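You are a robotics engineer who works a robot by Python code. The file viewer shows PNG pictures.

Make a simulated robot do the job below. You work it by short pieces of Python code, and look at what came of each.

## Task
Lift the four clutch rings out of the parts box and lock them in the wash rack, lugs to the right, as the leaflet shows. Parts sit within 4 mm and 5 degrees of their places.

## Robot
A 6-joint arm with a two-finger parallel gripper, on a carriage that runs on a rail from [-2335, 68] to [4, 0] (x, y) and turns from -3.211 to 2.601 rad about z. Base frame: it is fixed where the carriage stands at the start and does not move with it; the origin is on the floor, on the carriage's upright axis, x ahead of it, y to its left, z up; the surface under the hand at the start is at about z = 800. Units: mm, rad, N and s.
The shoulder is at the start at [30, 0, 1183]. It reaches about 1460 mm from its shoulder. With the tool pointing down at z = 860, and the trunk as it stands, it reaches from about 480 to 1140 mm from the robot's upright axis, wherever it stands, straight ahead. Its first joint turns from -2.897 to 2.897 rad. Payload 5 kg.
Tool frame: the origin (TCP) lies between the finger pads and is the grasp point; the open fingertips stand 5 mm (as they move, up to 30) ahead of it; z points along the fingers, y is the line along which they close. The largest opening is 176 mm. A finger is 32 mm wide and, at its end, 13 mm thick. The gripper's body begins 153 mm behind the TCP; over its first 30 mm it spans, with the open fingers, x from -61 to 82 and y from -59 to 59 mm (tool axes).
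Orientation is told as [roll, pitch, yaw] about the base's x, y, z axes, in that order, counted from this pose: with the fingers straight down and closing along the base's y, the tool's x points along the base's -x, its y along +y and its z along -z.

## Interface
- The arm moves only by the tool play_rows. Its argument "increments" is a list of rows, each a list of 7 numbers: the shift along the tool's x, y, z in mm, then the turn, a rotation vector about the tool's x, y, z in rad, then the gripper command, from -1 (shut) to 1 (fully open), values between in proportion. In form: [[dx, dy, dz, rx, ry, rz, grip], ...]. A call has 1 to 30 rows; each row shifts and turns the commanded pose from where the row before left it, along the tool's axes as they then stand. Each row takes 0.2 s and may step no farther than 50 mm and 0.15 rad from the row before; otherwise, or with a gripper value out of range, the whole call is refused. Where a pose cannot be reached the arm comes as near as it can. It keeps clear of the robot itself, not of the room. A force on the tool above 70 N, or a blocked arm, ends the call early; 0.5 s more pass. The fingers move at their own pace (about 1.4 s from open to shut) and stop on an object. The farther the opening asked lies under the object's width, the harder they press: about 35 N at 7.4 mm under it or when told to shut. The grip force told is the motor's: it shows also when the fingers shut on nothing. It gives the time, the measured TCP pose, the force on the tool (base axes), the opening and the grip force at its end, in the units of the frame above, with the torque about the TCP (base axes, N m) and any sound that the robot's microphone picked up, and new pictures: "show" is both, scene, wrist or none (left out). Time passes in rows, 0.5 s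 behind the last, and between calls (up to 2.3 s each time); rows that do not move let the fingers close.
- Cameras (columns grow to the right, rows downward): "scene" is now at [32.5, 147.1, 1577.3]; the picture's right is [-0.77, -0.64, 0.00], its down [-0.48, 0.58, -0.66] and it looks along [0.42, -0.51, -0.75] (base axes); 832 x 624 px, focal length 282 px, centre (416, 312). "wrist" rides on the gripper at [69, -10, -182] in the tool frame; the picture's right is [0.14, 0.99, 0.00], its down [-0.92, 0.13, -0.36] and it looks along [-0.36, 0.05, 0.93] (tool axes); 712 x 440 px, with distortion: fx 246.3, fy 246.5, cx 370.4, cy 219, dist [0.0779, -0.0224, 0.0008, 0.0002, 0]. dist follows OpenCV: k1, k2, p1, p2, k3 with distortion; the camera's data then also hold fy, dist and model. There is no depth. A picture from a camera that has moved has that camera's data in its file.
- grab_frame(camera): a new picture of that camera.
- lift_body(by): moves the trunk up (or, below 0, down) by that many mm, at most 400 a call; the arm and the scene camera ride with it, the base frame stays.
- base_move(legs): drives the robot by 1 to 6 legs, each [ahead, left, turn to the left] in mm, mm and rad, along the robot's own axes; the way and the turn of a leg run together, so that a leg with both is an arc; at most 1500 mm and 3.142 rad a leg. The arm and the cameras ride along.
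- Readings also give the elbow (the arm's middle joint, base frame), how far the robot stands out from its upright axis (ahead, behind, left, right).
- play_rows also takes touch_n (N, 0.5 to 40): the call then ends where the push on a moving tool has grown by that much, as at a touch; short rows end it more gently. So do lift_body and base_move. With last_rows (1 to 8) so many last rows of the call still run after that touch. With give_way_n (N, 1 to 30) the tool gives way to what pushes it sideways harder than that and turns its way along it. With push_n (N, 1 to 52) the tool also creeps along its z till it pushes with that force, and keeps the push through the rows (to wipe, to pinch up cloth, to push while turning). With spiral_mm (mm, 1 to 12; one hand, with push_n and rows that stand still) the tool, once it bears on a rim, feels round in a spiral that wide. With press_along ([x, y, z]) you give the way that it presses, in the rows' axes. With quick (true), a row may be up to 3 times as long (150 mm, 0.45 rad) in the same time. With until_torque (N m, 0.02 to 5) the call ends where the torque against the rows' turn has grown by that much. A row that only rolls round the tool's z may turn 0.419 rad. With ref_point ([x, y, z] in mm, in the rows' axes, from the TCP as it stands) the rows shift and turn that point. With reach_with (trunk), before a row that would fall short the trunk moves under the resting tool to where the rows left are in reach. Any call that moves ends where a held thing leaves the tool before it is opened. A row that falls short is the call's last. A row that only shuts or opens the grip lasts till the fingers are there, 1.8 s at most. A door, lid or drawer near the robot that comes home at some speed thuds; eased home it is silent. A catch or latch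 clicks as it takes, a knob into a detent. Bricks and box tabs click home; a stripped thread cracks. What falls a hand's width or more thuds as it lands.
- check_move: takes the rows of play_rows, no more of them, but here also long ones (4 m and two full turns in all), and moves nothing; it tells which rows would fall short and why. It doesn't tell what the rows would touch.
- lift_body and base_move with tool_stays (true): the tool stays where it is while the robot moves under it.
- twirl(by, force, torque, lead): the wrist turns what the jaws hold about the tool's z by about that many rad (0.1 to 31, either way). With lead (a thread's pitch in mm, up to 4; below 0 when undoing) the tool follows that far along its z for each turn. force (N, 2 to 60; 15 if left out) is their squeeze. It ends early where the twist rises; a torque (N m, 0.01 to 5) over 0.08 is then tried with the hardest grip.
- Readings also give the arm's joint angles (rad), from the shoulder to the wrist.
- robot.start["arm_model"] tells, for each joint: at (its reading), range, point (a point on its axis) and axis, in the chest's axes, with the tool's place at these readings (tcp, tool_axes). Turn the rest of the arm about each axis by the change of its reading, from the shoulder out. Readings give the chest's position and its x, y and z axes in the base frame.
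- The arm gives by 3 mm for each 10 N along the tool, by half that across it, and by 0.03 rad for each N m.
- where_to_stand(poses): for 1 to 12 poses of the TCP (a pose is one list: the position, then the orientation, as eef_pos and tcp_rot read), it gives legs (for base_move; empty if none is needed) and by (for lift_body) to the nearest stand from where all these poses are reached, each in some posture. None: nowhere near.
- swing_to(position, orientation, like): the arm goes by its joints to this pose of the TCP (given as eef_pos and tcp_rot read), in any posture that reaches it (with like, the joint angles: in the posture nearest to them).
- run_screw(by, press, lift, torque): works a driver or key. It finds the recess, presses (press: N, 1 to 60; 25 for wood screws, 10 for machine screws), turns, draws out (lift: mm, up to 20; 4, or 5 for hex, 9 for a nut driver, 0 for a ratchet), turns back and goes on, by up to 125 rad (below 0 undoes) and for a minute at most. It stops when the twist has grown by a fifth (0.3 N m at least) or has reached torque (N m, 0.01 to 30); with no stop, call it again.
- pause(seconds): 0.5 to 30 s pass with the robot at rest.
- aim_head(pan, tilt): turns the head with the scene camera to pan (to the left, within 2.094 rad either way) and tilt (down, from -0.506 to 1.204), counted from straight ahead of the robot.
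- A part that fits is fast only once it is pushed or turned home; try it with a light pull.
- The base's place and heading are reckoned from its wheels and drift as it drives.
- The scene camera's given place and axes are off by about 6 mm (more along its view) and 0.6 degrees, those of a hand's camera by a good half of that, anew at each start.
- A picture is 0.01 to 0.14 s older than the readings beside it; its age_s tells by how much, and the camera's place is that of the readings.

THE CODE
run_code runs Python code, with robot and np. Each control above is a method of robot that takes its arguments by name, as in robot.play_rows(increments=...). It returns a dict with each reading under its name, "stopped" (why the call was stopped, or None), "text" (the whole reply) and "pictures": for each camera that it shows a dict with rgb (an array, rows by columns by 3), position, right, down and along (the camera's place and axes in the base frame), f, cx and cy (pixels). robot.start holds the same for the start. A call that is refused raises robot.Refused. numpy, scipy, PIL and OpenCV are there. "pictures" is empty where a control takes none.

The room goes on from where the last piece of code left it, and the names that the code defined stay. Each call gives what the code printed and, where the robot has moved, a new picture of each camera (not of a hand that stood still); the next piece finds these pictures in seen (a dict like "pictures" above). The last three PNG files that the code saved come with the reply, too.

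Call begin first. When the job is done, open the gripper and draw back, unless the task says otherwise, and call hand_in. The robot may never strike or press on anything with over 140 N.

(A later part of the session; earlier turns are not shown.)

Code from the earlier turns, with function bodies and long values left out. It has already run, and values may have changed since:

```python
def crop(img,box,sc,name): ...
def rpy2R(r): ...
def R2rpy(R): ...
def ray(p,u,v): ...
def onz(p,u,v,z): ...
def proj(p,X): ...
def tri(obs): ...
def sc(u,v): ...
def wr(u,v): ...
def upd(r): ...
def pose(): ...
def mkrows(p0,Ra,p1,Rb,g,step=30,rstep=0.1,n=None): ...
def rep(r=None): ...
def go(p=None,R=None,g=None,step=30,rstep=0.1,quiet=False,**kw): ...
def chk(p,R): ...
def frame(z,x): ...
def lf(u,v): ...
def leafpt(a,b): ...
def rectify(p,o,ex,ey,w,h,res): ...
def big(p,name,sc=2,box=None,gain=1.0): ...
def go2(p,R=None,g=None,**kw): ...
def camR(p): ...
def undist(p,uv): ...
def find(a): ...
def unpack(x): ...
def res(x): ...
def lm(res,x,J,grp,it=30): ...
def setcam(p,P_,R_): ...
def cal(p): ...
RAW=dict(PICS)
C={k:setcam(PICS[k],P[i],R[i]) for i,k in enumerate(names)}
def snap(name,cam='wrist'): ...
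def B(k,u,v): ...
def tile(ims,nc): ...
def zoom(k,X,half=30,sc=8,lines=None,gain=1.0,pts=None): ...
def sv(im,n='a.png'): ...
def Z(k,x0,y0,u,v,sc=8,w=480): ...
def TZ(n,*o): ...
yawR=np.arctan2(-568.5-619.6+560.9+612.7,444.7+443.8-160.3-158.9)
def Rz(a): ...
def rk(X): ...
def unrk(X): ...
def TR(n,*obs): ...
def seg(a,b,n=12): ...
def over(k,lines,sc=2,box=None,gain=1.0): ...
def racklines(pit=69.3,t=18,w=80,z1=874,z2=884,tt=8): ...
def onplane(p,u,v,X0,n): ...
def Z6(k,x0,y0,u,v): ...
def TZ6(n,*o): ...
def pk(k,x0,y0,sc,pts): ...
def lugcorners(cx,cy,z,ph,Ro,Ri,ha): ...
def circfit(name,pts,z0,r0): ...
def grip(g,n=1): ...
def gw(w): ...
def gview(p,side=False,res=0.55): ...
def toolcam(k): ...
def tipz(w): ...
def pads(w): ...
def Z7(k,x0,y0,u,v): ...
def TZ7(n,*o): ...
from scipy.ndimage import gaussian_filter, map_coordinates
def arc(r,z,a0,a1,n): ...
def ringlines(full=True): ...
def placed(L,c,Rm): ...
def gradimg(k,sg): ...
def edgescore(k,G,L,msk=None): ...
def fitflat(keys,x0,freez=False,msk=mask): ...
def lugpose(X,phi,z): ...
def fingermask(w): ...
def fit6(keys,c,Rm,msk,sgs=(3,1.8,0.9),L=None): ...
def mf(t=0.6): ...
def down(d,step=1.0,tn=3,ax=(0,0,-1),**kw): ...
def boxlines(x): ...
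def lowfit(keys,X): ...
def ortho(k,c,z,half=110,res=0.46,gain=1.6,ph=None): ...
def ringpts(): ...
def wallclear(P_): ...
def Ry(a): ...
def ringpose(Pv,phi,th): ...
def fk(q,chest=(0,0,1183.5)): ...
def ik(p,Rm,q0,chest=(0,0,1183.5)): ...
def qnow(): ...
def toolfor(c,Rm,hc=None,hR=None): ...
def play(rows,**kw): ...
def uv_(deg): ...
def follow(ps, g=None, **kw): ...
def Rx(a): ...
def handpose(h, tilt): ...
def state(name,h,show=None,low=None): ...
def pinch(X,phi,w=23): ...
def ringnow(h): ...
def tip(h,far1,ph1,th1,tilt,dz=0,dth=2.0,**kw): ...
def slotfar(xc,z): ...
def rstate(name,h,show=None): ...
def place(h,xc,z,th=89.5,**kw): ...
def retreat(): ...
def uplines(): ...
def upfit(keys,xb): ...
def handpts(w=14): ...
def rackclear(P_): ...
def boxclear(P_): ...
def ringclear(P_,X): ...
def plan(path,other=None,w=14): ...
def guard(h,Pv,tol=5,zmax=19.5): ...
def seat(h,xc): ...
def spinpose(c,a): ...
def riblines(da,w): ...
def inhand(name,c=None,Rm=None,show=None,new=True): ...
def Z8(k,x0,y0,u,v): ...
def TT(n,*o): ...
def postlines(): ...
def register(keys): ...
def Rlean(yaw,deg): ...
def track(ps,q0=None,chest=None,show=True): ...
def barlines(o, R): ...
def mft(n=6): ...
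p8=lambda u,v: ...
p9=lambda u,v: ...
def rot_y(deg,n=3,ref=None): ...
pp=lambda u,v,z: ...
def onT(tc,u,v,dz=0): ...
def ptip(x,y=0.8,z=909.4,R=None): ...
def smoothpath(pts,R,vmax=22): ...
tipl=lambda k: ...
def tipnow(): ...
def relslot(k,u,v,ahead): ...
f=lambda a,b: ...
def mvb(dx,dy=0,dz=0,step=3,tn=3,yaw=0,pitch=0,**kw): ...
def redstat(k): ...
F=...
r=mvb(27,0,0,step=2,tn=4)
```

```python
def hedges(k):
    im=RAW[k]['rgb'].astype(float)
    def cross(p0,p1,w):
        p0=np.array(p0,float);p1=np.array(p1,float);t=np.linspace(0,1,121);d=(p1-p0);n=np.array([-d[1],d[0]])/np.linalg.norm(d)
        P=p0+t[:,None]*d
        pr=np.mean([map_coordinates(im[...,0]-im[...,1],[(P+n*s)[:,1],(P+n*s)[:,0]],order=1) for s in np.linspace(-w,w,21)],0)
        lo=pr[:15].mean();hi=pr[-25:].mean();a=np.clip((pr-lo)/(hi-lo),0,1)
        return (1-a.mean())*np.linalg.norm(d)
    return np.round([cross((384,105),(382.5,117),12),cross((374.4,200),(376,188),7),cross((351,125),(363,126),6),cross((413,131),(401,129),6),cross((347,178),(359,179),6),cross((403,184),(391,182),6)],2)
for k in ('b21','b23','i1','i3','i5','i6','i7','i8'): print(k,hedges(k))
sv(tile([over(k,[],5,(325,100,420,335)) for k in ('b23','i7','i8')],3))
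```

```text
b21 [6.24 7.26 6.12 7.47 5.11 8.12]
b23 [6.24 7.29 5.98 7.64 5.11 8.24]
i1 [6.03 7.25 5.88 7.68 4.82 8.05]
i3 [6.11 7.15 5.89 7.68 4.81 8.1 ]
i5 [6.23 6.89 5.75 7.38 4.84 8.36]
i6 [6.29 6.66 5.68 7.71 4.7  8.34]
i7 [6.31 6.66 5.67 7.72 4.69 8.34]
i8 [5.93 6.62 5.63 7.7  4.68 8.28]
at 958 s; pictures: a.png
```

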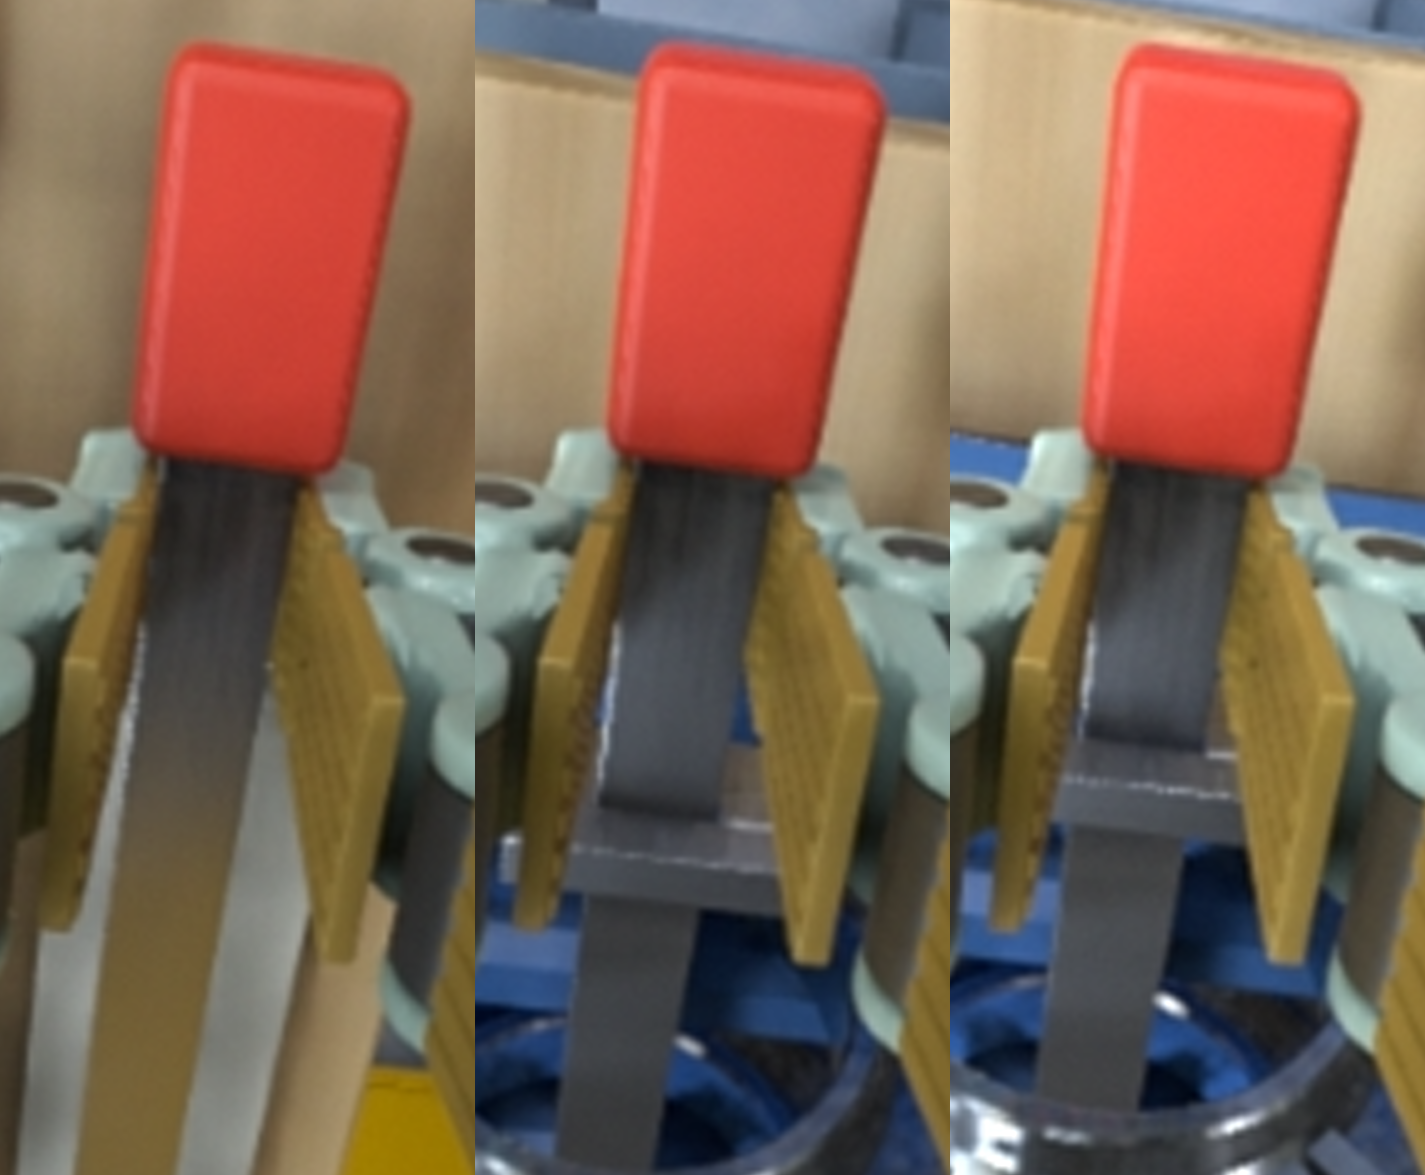

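```python
mvb(-5,0,0,step=2.5,tn=0)
r=mvb(0,0,-1.0,pitch=1.3,tn=0,step=0.4);mft(2);snap('i9');print(hedges('i9'))
r=mvb(16,0,0,step=1.6,tn=4.5);mft(2);snap('i10');print(hedges('i10'))
```

```text
F [1.0, 0.7, -2.4] T [-0.05, 0.09, -0.03] gf 34.9 t 959.0 
tip [131.8   2.6 910.7] grip [-184.6    1.5  909.4] yaw,pitch deg [0.2  0.23]
F [0.5, 1.5, -3.3] T [0.01, 0.08, 0.0] gf 34.5 t 959.7 
tip [131.6   4.5 914.5] grip [-184.6    2.6  906.3] yaw,pitch deg [0.34 1.49]
F [-0.22  0.2  -1.82] T [-0.035  0.215  0.025] +- [0.004 0.018 0.032] pos [116.9, -583.1, 922.3] [0.0, -0.164, -0.018] gf 34.3
[5.66 6.69 5.65 7.66 4.81 8.24]
F [-0.6, 0.7, -3.3] T [-0.01, 0.26, 0.01] gf 34.5 t 962.2 stopped in row 5: the force on
tip [136.5   3.2 915.3] grip [-179.8    1.6  908.3] yaw,pitch deg [0.3  1.26]
F [ 0.14  0.25 -3.4 ] T [-0.005  0.25  -0.015] +- [0.004 0.007 0.004] pos [121.9, -584.3, 924.1] [0.0, -0.162, -0.019] gf 34.7
[6.52 6.65 5.71 7.66 4.71 8.29]
at 963 s; pictures: scene, wrist
```

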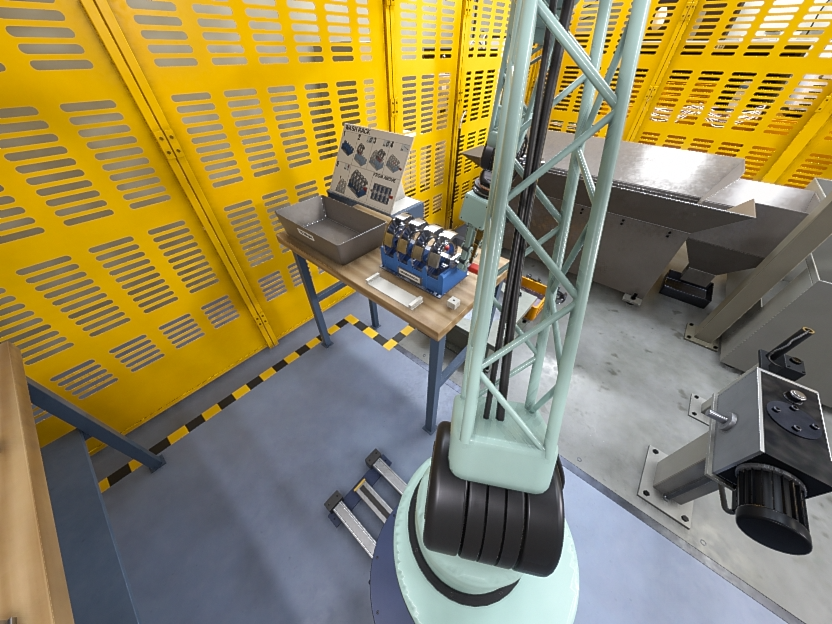

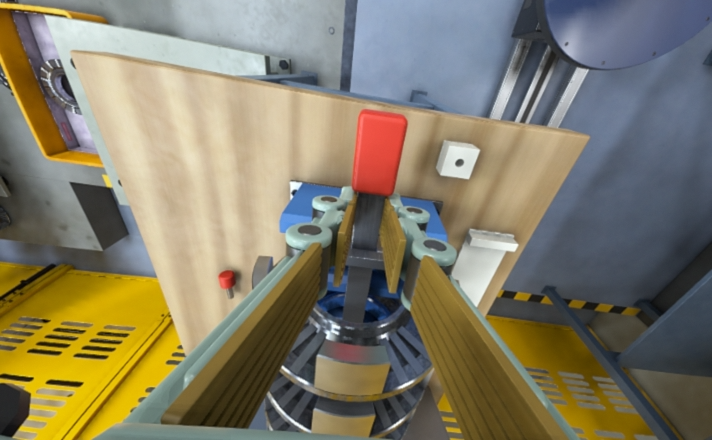

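```python
r=mvb(6,0,0,step=1.0,tn=7);print(r['stopped']);mft(2);snap('i11');print(hedges('i11'))
```

```text
F [0.4, 0.6, -2.4] T [-0.03, 0.16, 0.03] gf 34.5 t 964.7 
tip [141.4   4.6 914.2] grip [-174.9    3.1  907.2] yaw,pitch deg [0.28 1.26]
None
F [-0.01  0.36 -2.98] T [-0.005  0.255  0.   ] +- [0.011 0.011 0.014] pos [126.8, -582.8, 923.0] [0.0, -0.161, -0.018] gf 34.7
[6.49 6.62 5.69 7.69 4.68 8.25]
at 966 s; pictures: scene, wrist
```

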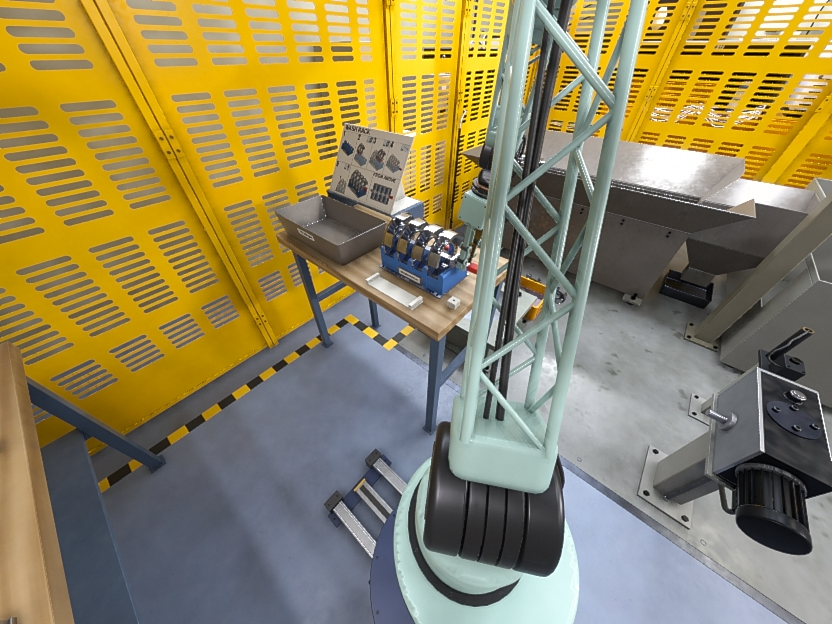

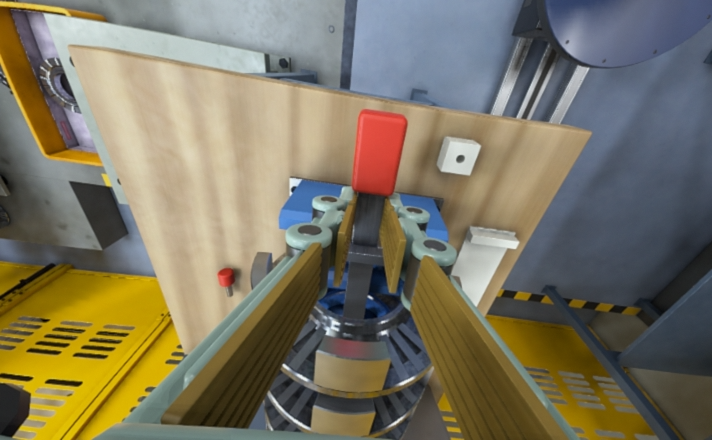

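```python
r=mvb(10,0,-0.2,step=1.0,tn=7);print(r['stopped']);mft(2);snap('i12');print(hedges('i12'))
sv(over('i12',[],4,(290,170,440,370),gain=1.3))
```

```text
F [0.2, -1.5, -3.5] T [0.07, 0.06, 0.07] gf 35.1 t 968.2 
tip [150.7   1.6 914.2] grip [-165.5    1.3  906.6] yaw,pitch deg [0.05 1.38]
None
F [ 0.26 -0.39 -4.39] T [0.04  0.035 0.02 ] +- [0.014 0.209 0.021] pos [136.3, -584.9, 922.3] [0.0, -0.164, -0.023] gf 34.5
[6.25 6.77 5.78 7.41 4.68 7.97]
at 969 s; pictures: scene, wrist, a.png
```

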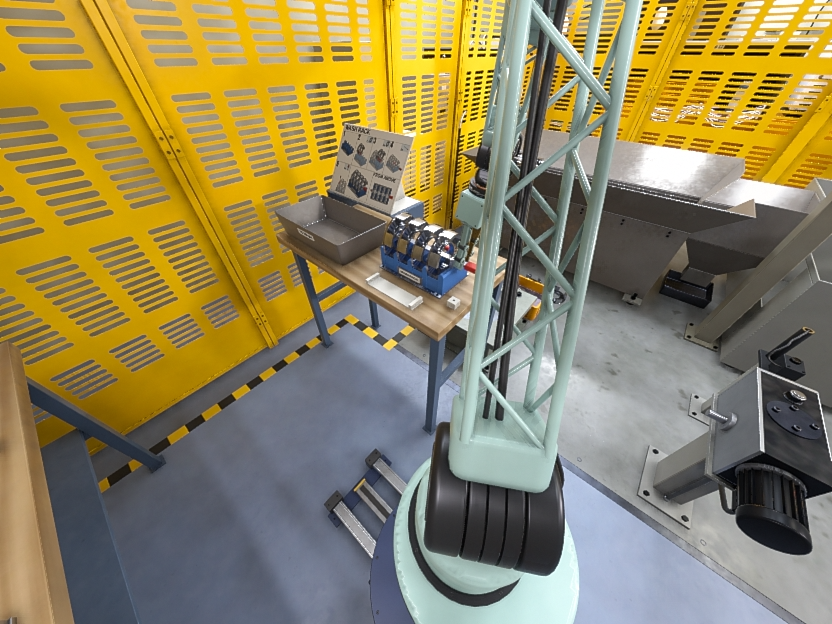

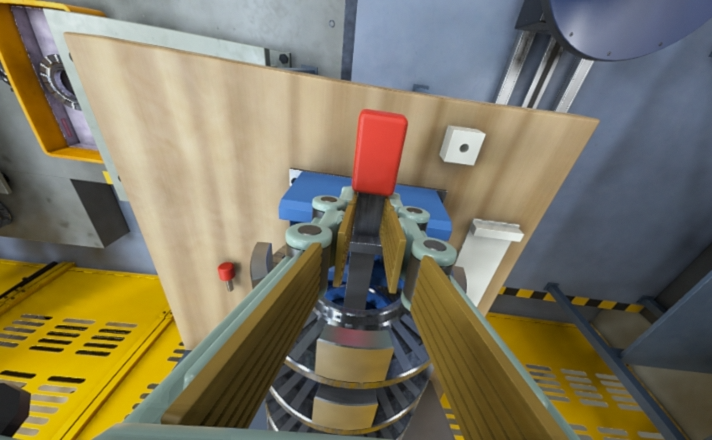

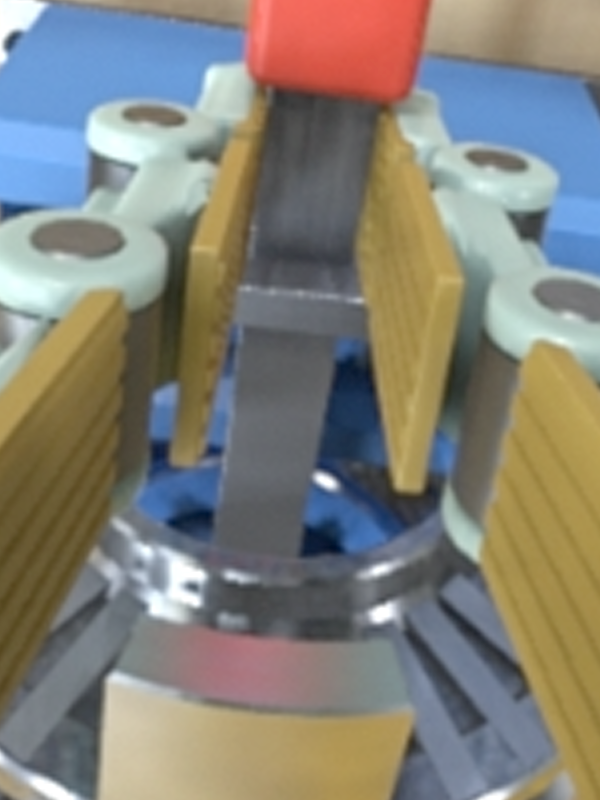

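```python
grip(gw(50),3)
p0,Ra=pose();ex_=Rz(yawR)@[1,0,0]
go(p0-ex_*44+[0,0,2],Rlean(yawR,9),step=10,quiet=True);snap('i13')
k='i13';mft(1)
sv(over(k,[],4,(290,130,440,330),gain=1.3))
```

```text
F [-0.36 -0.15  0.03] T [ 0.    0.01 -0.02] +- [0. 0. 0.] pos [93.8, -583.4, 926.3] [-0.003, -0.158, -0.024] gf 0.0
at 972 s; pictures: scene, wrist, a.png
```

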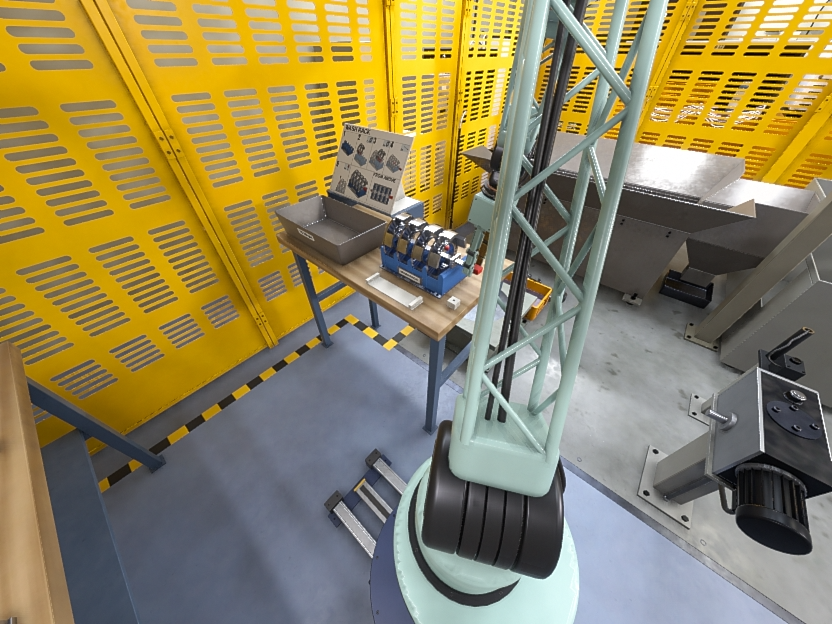

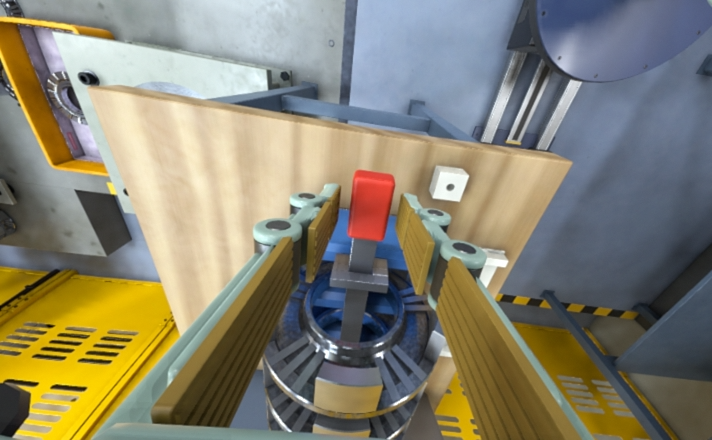

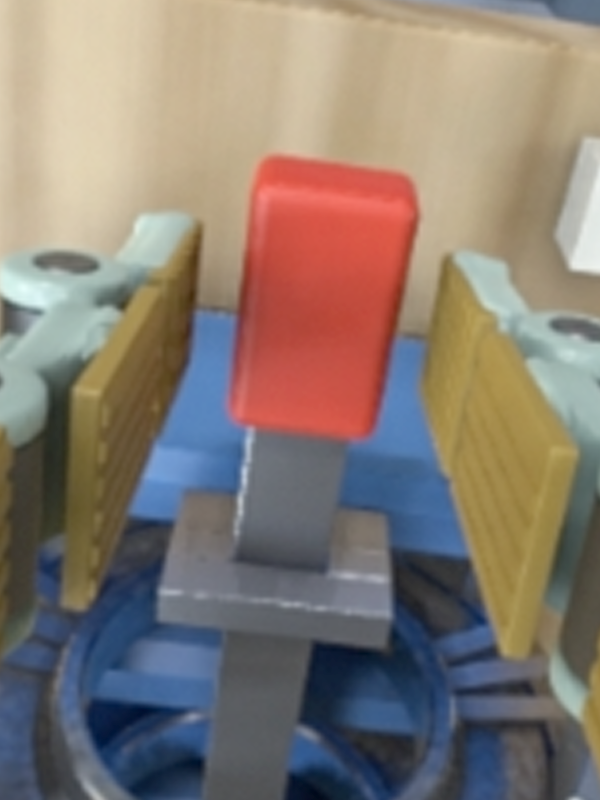

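```python
k='i13';pp=lambda u,v,z:unrk(onz(C[k],290+u/4,130+v/4,z)).round(1)
print('face',pp(240,425,917.5),pp(365,440,917.5),'TCP',unrk(pose()[0]).round(1))
grip(gw(36),1);grip(gw(26.5),2);mft(1)
r=down(32,step=4,tn=8,ax=ex_);print(unrk(pose()[0]).round(1))
if not r['stopped']:
    r=down(14,step=1,tn=7,ax=ex_);print(unrk(pose()[0]).round(1))
mft(2);snap('i14')
sv(over('i14',[],4,(290,130,440,330),gain=1.3))
```

```text
face [-183.7  -11.7  917.5] [-184.    14.5  917.5] TCP [-208.2    1.7  926.3]
F [0.09 0.31 0.75] T [ 0.04 -0.14  0.07] +- [0. 0. 0.] pos [93.8, -583.4, 926.3] [-0.003, -0.155, -0.025] gf 20.2
pos [113.6, -584.0, 926.5] rot [-0.002, -0.153, -0.027] F [-0.1, 0.0, -0.2] T [-0.06, -0.05, -0.12] op 32.0 gf 20.8 stopped in row 7: the force on
[-188.4    1.6  926.5]
F [-0.09  0.01  0.68] T [-0.005  0.125 -0.055] +- [0.053 0.11  0.117] pos [113.5, -584.1, 926.5] [-0.001, -0.148, -0.026] gf 20.7
at 977 s; pictures: scene, wrist, a.png
```

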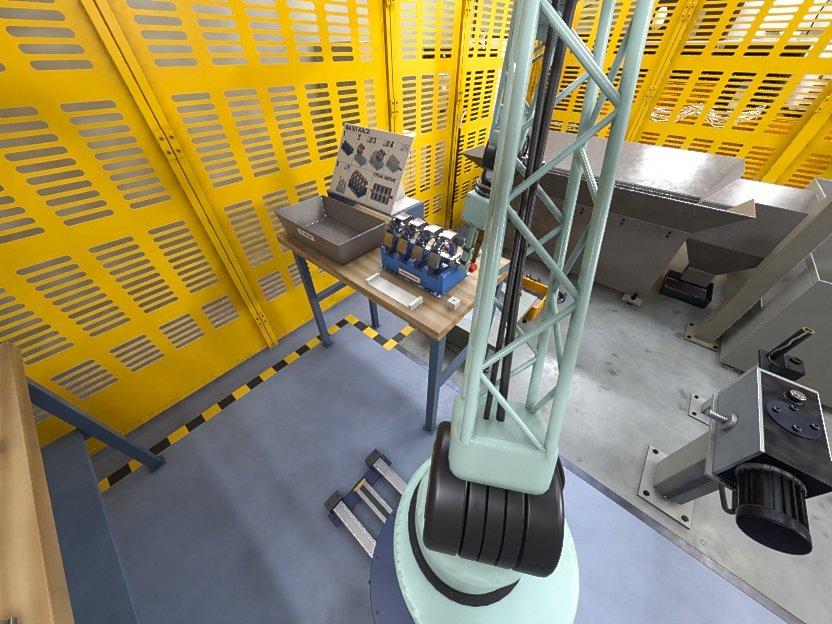

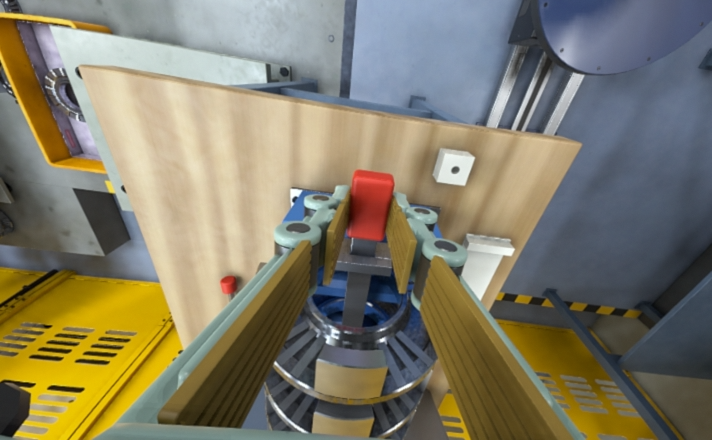

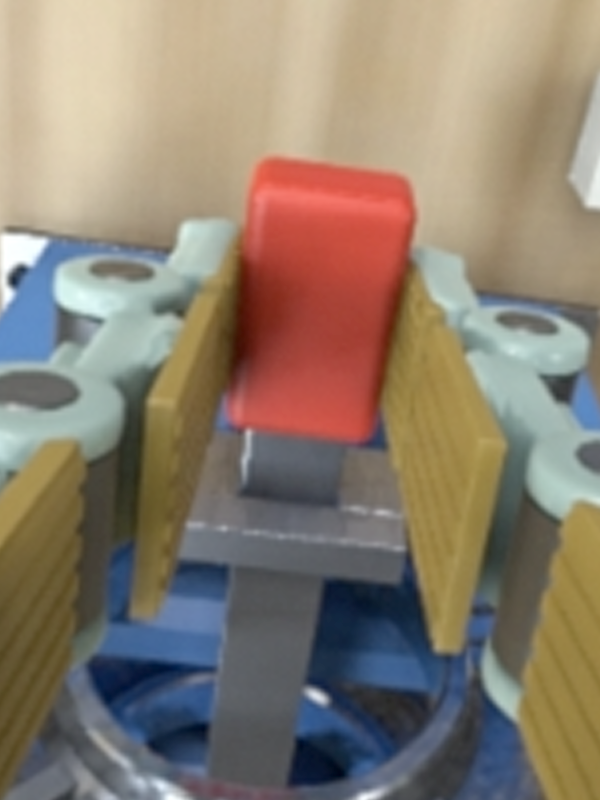

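```python
for i in range(5):
    x=unrk(pose()[0])[0];d=-164.5-x
    if d<0.5:break
    r=down(d,step=1.2,tn=10,ax=ex_);print(unrk(pose()[0]).round(1),r['stopped'])
    F,T=mft(1)
    if F[0]<-2 or unrk(pose()[0])[0]>-168.5: break
snap('i15')
sv(over('i15',[],4,(290,130,440,330),gain=1.3))
```

```text
pos [120.6, -584.6, 926.3] rot [-0.003, -0.152, -0.024] F [1.1, 0.4, 0.2] T [-0.04, -0.2, 0.01] op 32.0 gf 20.8 stopped in row 8: the force on
[-181.4    1.2  926.3] stopped in row 8: the force on the tool changed by as much as was asked; the commanded pose now lies on the row's line, as far along as the tool got
F [-0.03  0.19  0.75] T [ 0.06  0.34 -0.11] +- [0. 0. 0.] pos [120.4, -584.6, 926.3] [-0.003, -0.152, -0.024] gf 20.5
pos [132.8, -584.3, 926.5] rot [-0.002, -0.15, -0.025] F [-0.2, -0.4, 0.2] T [-0.03, -0.08, -0.01] op 32.0 gf 20.3 stopped in row 14: the force o
[-169.2    1.8  926.5] stopped in row 14: the force on the tool changed by as much as was asked; the commanded pose now lies on the row's line, as far along as the tool got
F [-1.08  0.43  0.69] T [ 0.06 -0.09 -0.01] +- [0. 0. 0.] pos [132.8, -584.2, 926.5] [-0.002, -0.15, -0.025] gf 21.1
pos [132.9, -584.2, 926.5] rot [-0.002, -0.148, -0.025] F [-2.3, -0.4, 0.3] T [0.01, 0.0, 0.05] op 32.0 gf 20.0 stopped in row 4: the force on
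[-169.1    1.9  926.5] stopped in row 4: the force on the tool changed by as much as was asked; the commanded pose now lies on the row's line, as far along as the tool got
F [-2.79 -0.62  0.79] T [0.02 0.02 0.08] +- [0. 0. 0.] pos [132.9, -584.1, 926.5] [-0.002, -0.148, -0.025] gf 20.9
at 986 s; pictures: scene, wrist, a.png
```

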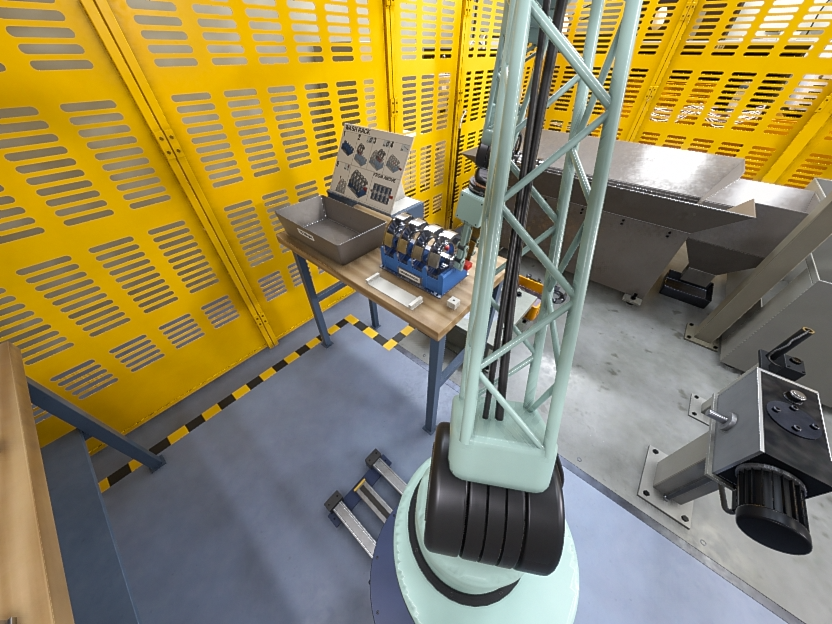

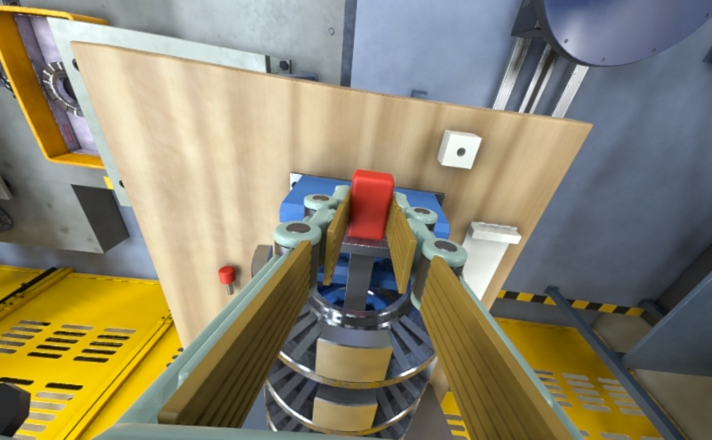

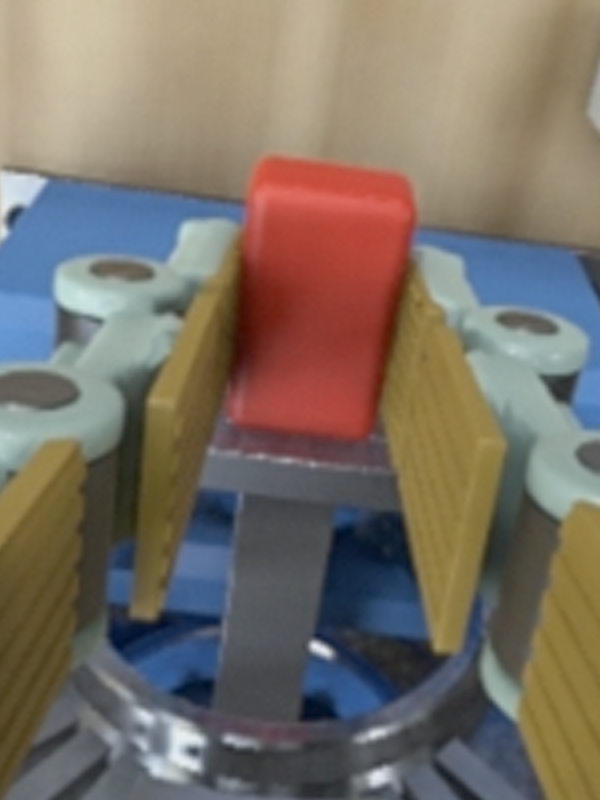

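```python
grip(gw(60),3)
p0,Ra=pose()
go(p0+[-12,0,50],Ra,quiet=True)
go2(rk([-178,0,985]),Rlean(yawR,0),g=gw(70));snap('v1')
go(rk([-178,0,1075]),Rlean(yawR,0),quiet=True)
go2(rk([-75,0,1075]),Rlean(yawR,0),g=gw(110));snap('v2')
go2(rk([90,0,1075]),Rlean(yawR,0));snap('v3')
track([(rk([215,0,1075]),Rlean(yawR,0))])
go2(rk([215,0,1075]),Rlean(yawR,0));snap('v4')
sv(tile([over(k,[],1.5,(150,0,600,440),gain=1.2) for k in ('v1','v2','v3','v4')],2))
```

```text
pos [126.1, -586.8, 983.1] rot [0.002, 0.005, -0.028] F [0.0, 0.1, -0.1] op 69.8 q [1.012, 0.463, 0.0, 1.861, -0.005, 0.826, -0.976] None
pos [227.5, -589.9, 1075.9] rot [-0.001, 0.001, -0.029] F [-0.1, 0.5, 0.7] op 109.5 q [0.902, 0.469, 0.0, 1.62, -0.002, 1.051, -0.866] None
pos [392.1, -593.0, 1075.7] rot [-0.001, -0.006, -0.021] F [0.3, -0.1, 0.0] op 109.5 q [0.759, 0.637, 0.0, 1.307, 0.003, 1.19, -0.733] None
[ 517. -596. 1075.] [ 0.    0.   -0.03] [ 0.67  0.82  0.94 -0.    1.38 -0.64] err 0.0
pos [517.4, -596.4, 1074.0] rot [-0.001, -0.006, -0.032] F [0.5, -0.5, 0.2] op 109.5 q [0.675, 0.82, 0.0, 0.942, 0.003, 1.372, -0.639] None
at 997 s; pictures: scene, wrist, a.png
```

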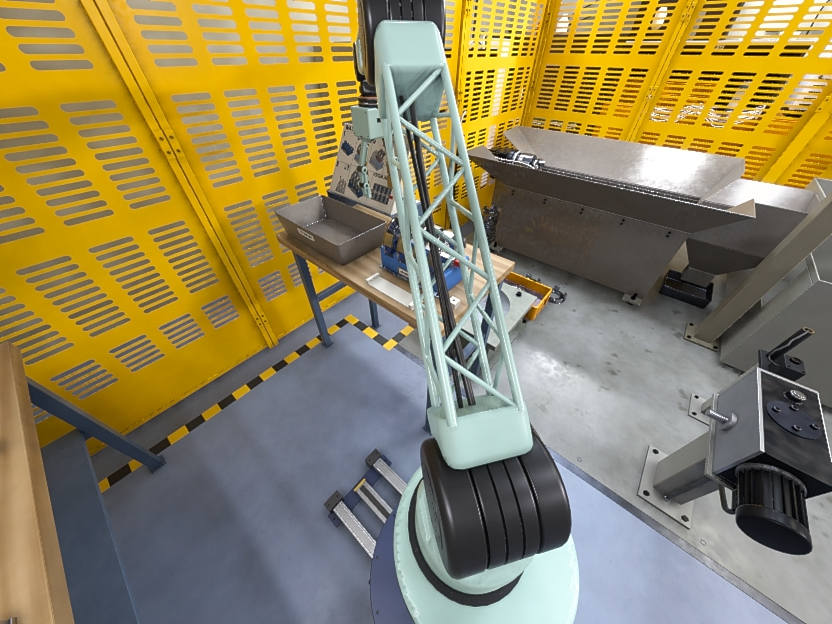

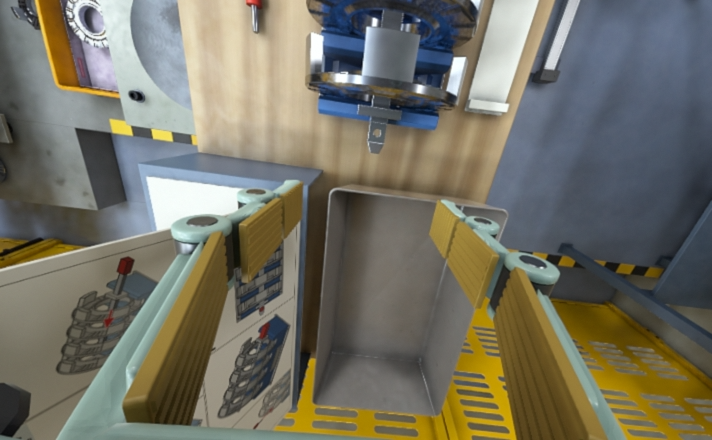

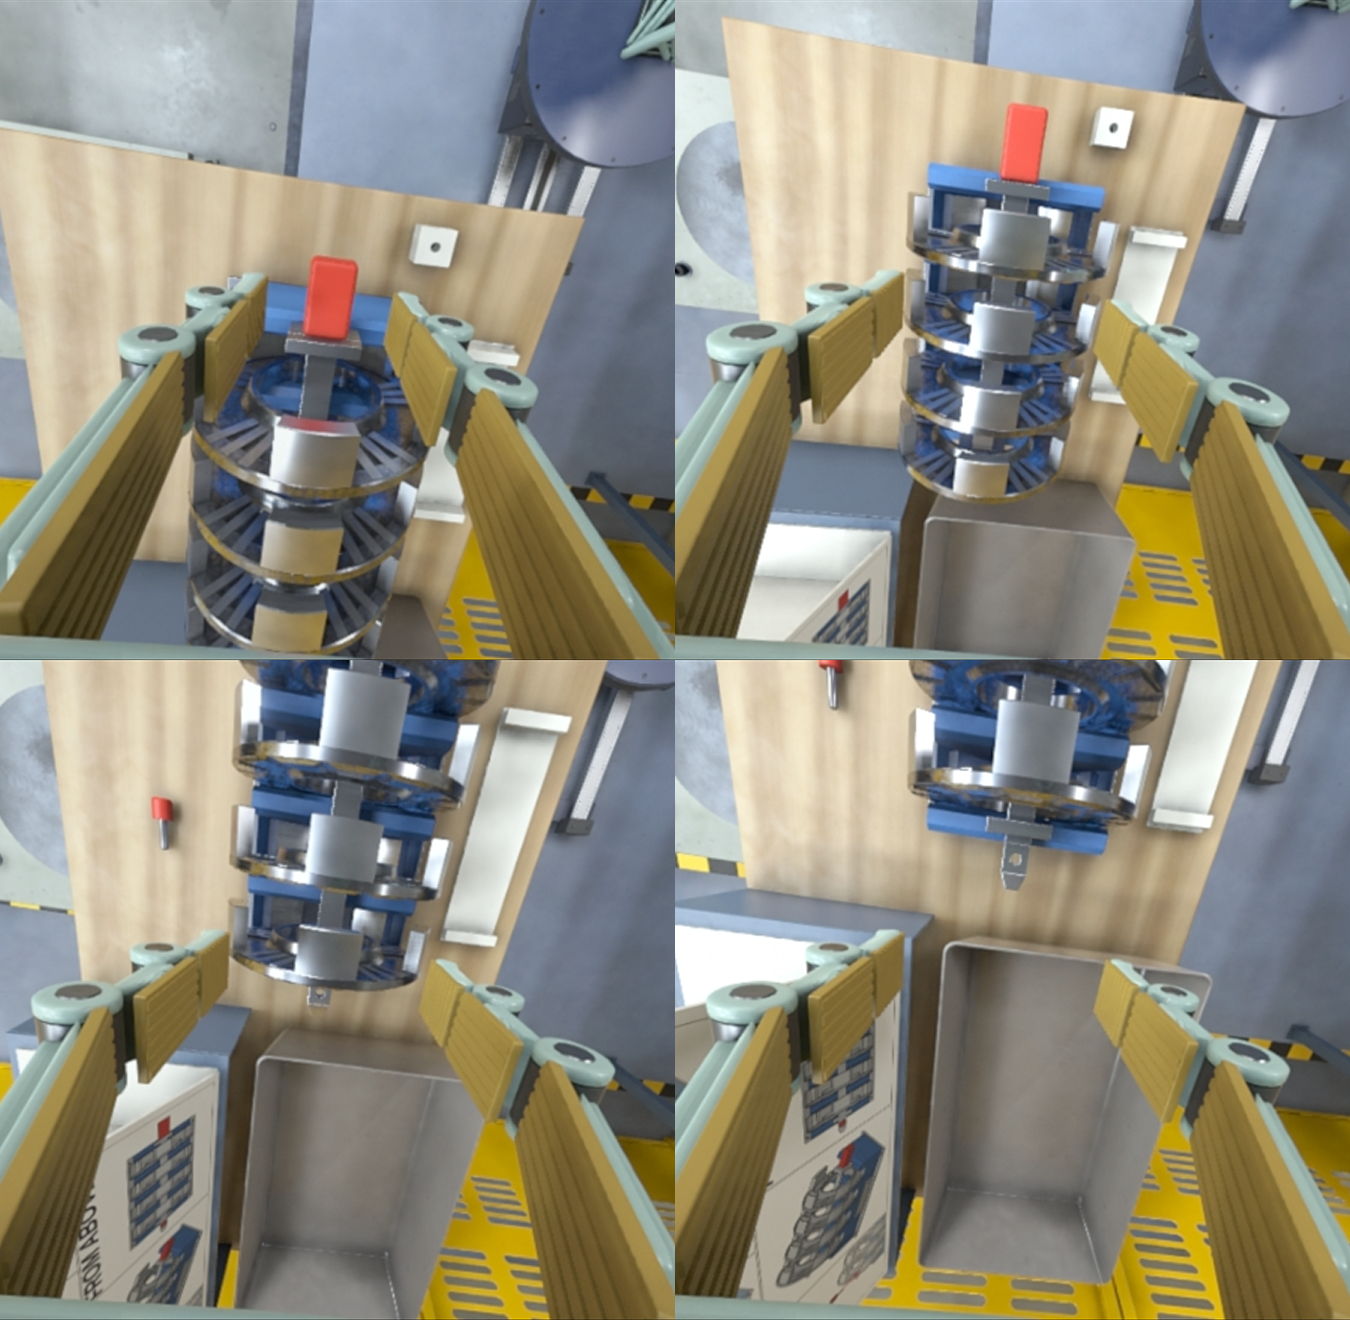

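```python
go2(rk([225,20,985]),Rlean(yawR,0),g=gw(80));snap('h1')
go2(rk([205,-10,975]),Rlean(yawR,-8));snap('h2')
go(rk([200,0,1075]),Rlean(yawR,0),quiet=True)
go((400,-720,1075),Rlean(yawR,0),quiet=True)
go2((380,-790,920),Rlean(yawR,0));snap('p1')
go2((310,-795,880),Rlean(yawR,15));snap('p2')
Xh=rk([161,1,913]);Xp=np.array([340,-780,808.])
sv(tile([zoom('h1',Xh,35,9),zoom('h2',Xh,35,9),zoom('p1',Xp,45,7),zoom('p2',Xp,45,7)],2))
```

```text
pos [527.1, -577.8, 985.7] rot [0.001, -0.002, -0.023] F [-0.4, -0.3, 0.1] op 79.5 q [0.653, 0.846, 0.0, 1.082, 0.002, 1.213, -0.625] None
pos [506.2, -605.5, 975.2] rot [0.004, 0.138, -0.032] F [0.2, -0.3, 0.4] op 79.5 q [0.661, 0.93, 0.0, 0.93, -0.079, 1.395, -0.606] None
pos [381.0, -790.6, 921.6] rot [0.0, -0.004, -0.023] F [-0.3, 0.6, 0.0] op 79.5 q [0.909, 0.969, 0.0, 0.955, 0.002, 1.218, -0.881] None
pos [311.9, -794.8, 881.4] rot [0.005, -0.255, -0.029] F [-0.2, -0.1, -0.3] op 79.5 q [1.04, 0.859, 0.0, 1.319, 0.291, 0.85, -1.187] None
at 1007 s; pictures: scene, wrist, a.png
```

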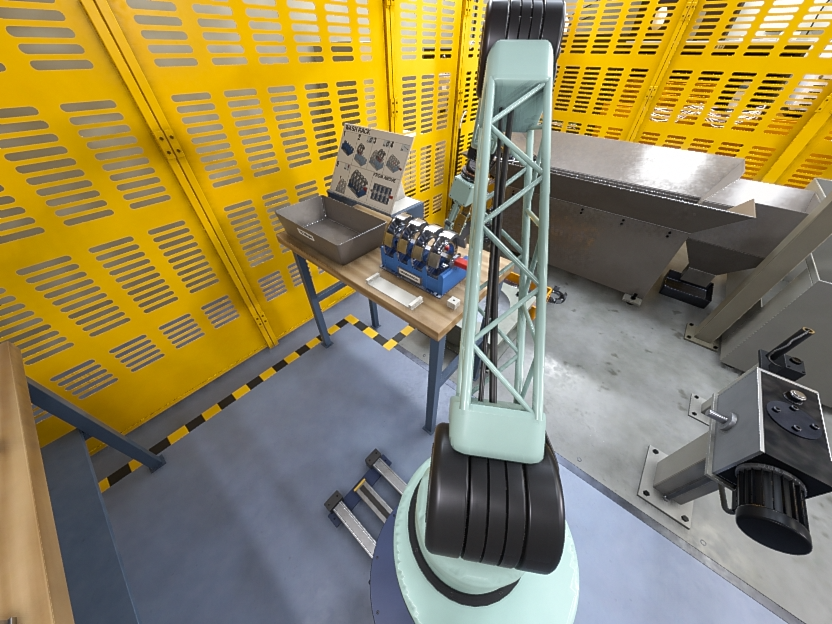

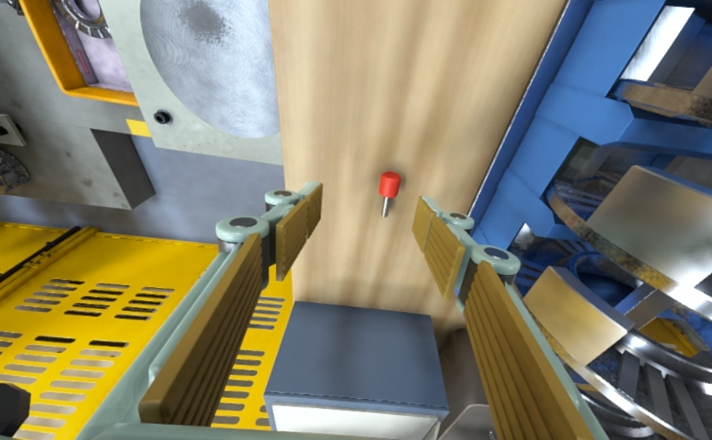

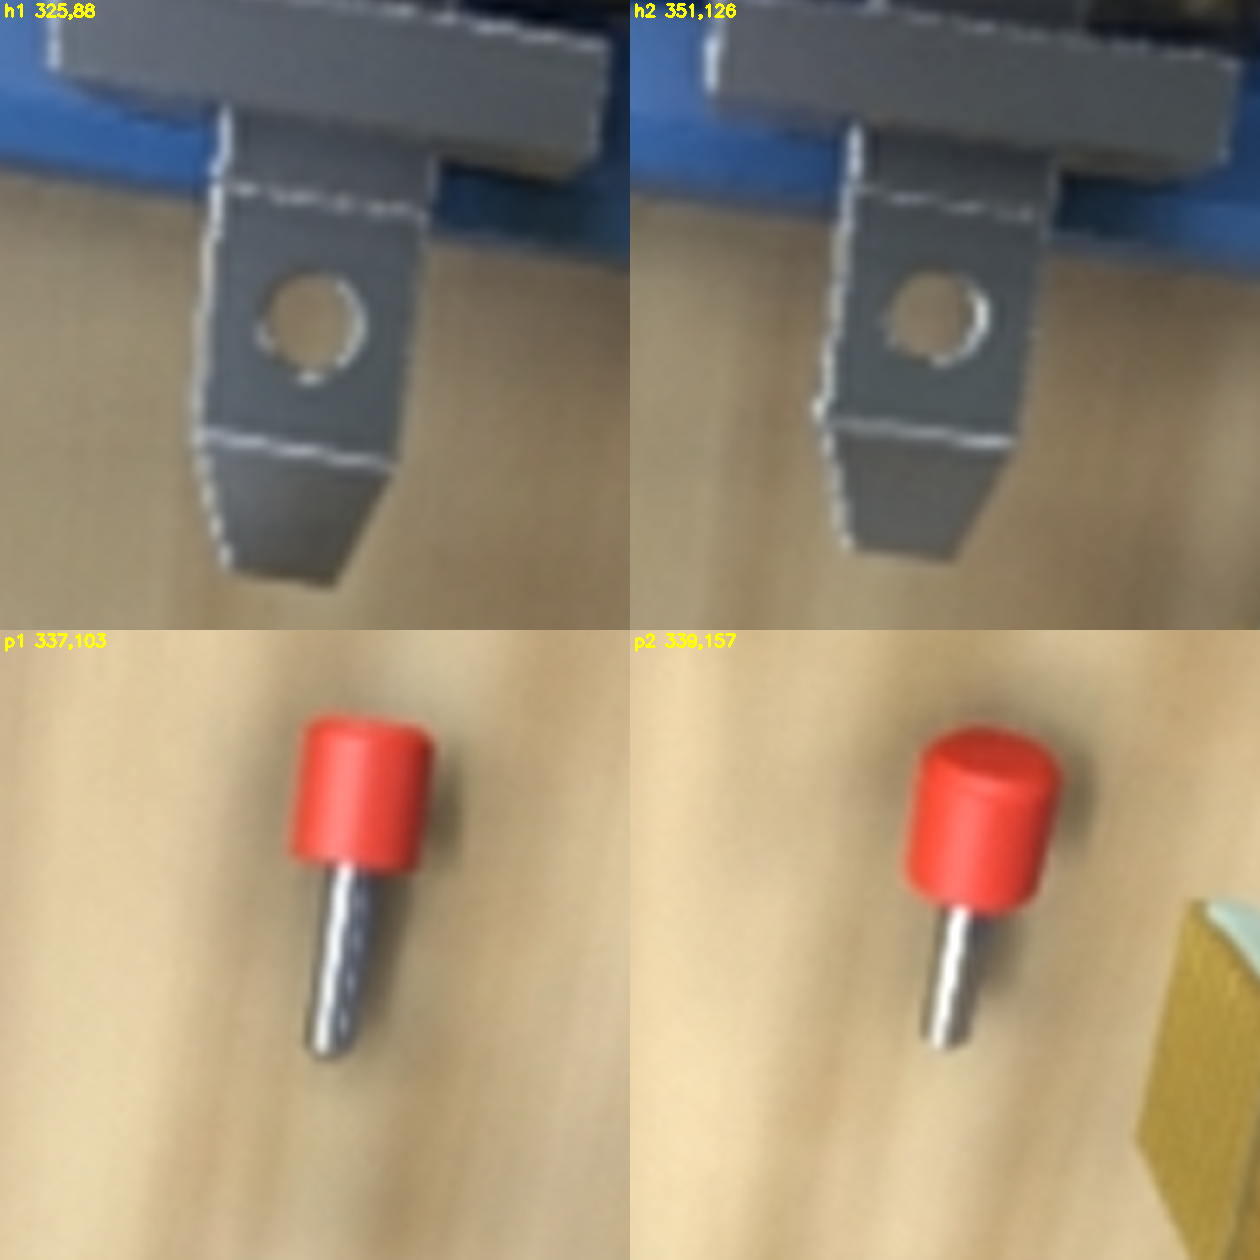

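```python
h1=lambda u,v:(C['h1'],325+u/9,88+v/9);h2=lambda u,v:(C['h2'],351+(u-630)/9,126+v/9)
p1=lambda u,v:(C['p1'],337+u/7,103+(v-630)/7);p2=lambda u,v:(C['p2'],339+(u-630)/7,157+(v-630)/7)
for z in (912,913.5):
    print('hole',unrk(onz(*h1(312,324),z)).round(1),unrk(onz(*h2(937,316),z)).round(1))
print('hole edges',[unrk(onz(*h1(*q),913)).round(1) for q in [(262,318),(362,330),(319,272),(305,376)]])
print('bar edges',[unrk(onz(*h1(*q),913)).round(1) for q in [(206,311),(415,337),(228,572),(333,587)]])
print('post',[unrk(onz(*h1(*q),924.3)).round(1) for q in [(55,70),(597,155),(606,48)]])
print('pin tip',tri([p1(328,1058),p2(945,1046)]))
print('head top c',tri([p1(370,724),p2(990,765)]))
print('head bottom c',tri([p1(354,866),p2(973,880)]))
for z in (808.5,): 
    print([onz(*p1(*q),z).round(1) for q in [(370,722),(354,866),(328,1060),(305,735),(434,745),(324,900),(373,905)]])
    print([onz(*p2(*q),z).round(1) for q in [(990,765),(973,880),(945,1048)]])
sv(tile([over('v4',[],1.3),over('h1',[],1.3),over('p1',[],1.3),over('v3',[],1.3)],2))
```

```text
hole [161.9   0.9 912. ] [161.5   0.2 912. ]
hole [161.8   1.  913.5] [161.5   0.1 913.5]
hole edges [array([162. ,  -4.2, 913. ]), array([161.7,   6.1, 913. ]), array([157. ,   1.1, 913. ]), array([166.8,   0.8, 913. ])]
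bar edges [array([162.2,  -9.9, 913. ]), array([161.6,  11.5, 913. ]), array([187.2,  -4.9, 913. ]), array([187.1,   6.3, 913. ])]
post [array([143.7, -24.9, 924.3]), array([143.5,  26.2, 924.3]), array([134.7,  25.5, 924.3])]
pin tip (array([ 357.154, -776.785,  809.258]), [array([-0.7, -0. ]), array([0.7, 0.1])])
head top c (array([ 307.508, -777.413,  811.348]), [array([-0.8, -0. ]), array([0.8, 0.1])])
head bottom c (array([ 327.655, -776.694,  808.201]), [array([-0.7, -0. ]), array([0.8, 0.1])])
[array([ 307.1, -776.4,  808.5]), array([ 327.6, -775.9,  808.5]), array([ 357.5, -775.9,  808.5]), array([ 310. , -786. ,  808.5]), array([ 309.2, -766.3,  808.5]), array([ 333.1, -779.9,  808.5]), array([ 333. , -772.1,  808.5])]
[array([ 308.9, -777.9,  808.5]), array([ 327.5, -777.5,  808.5]), array([ 358.1, -777.5,  808.5])]
at 1007 s; pictures: a.png
```

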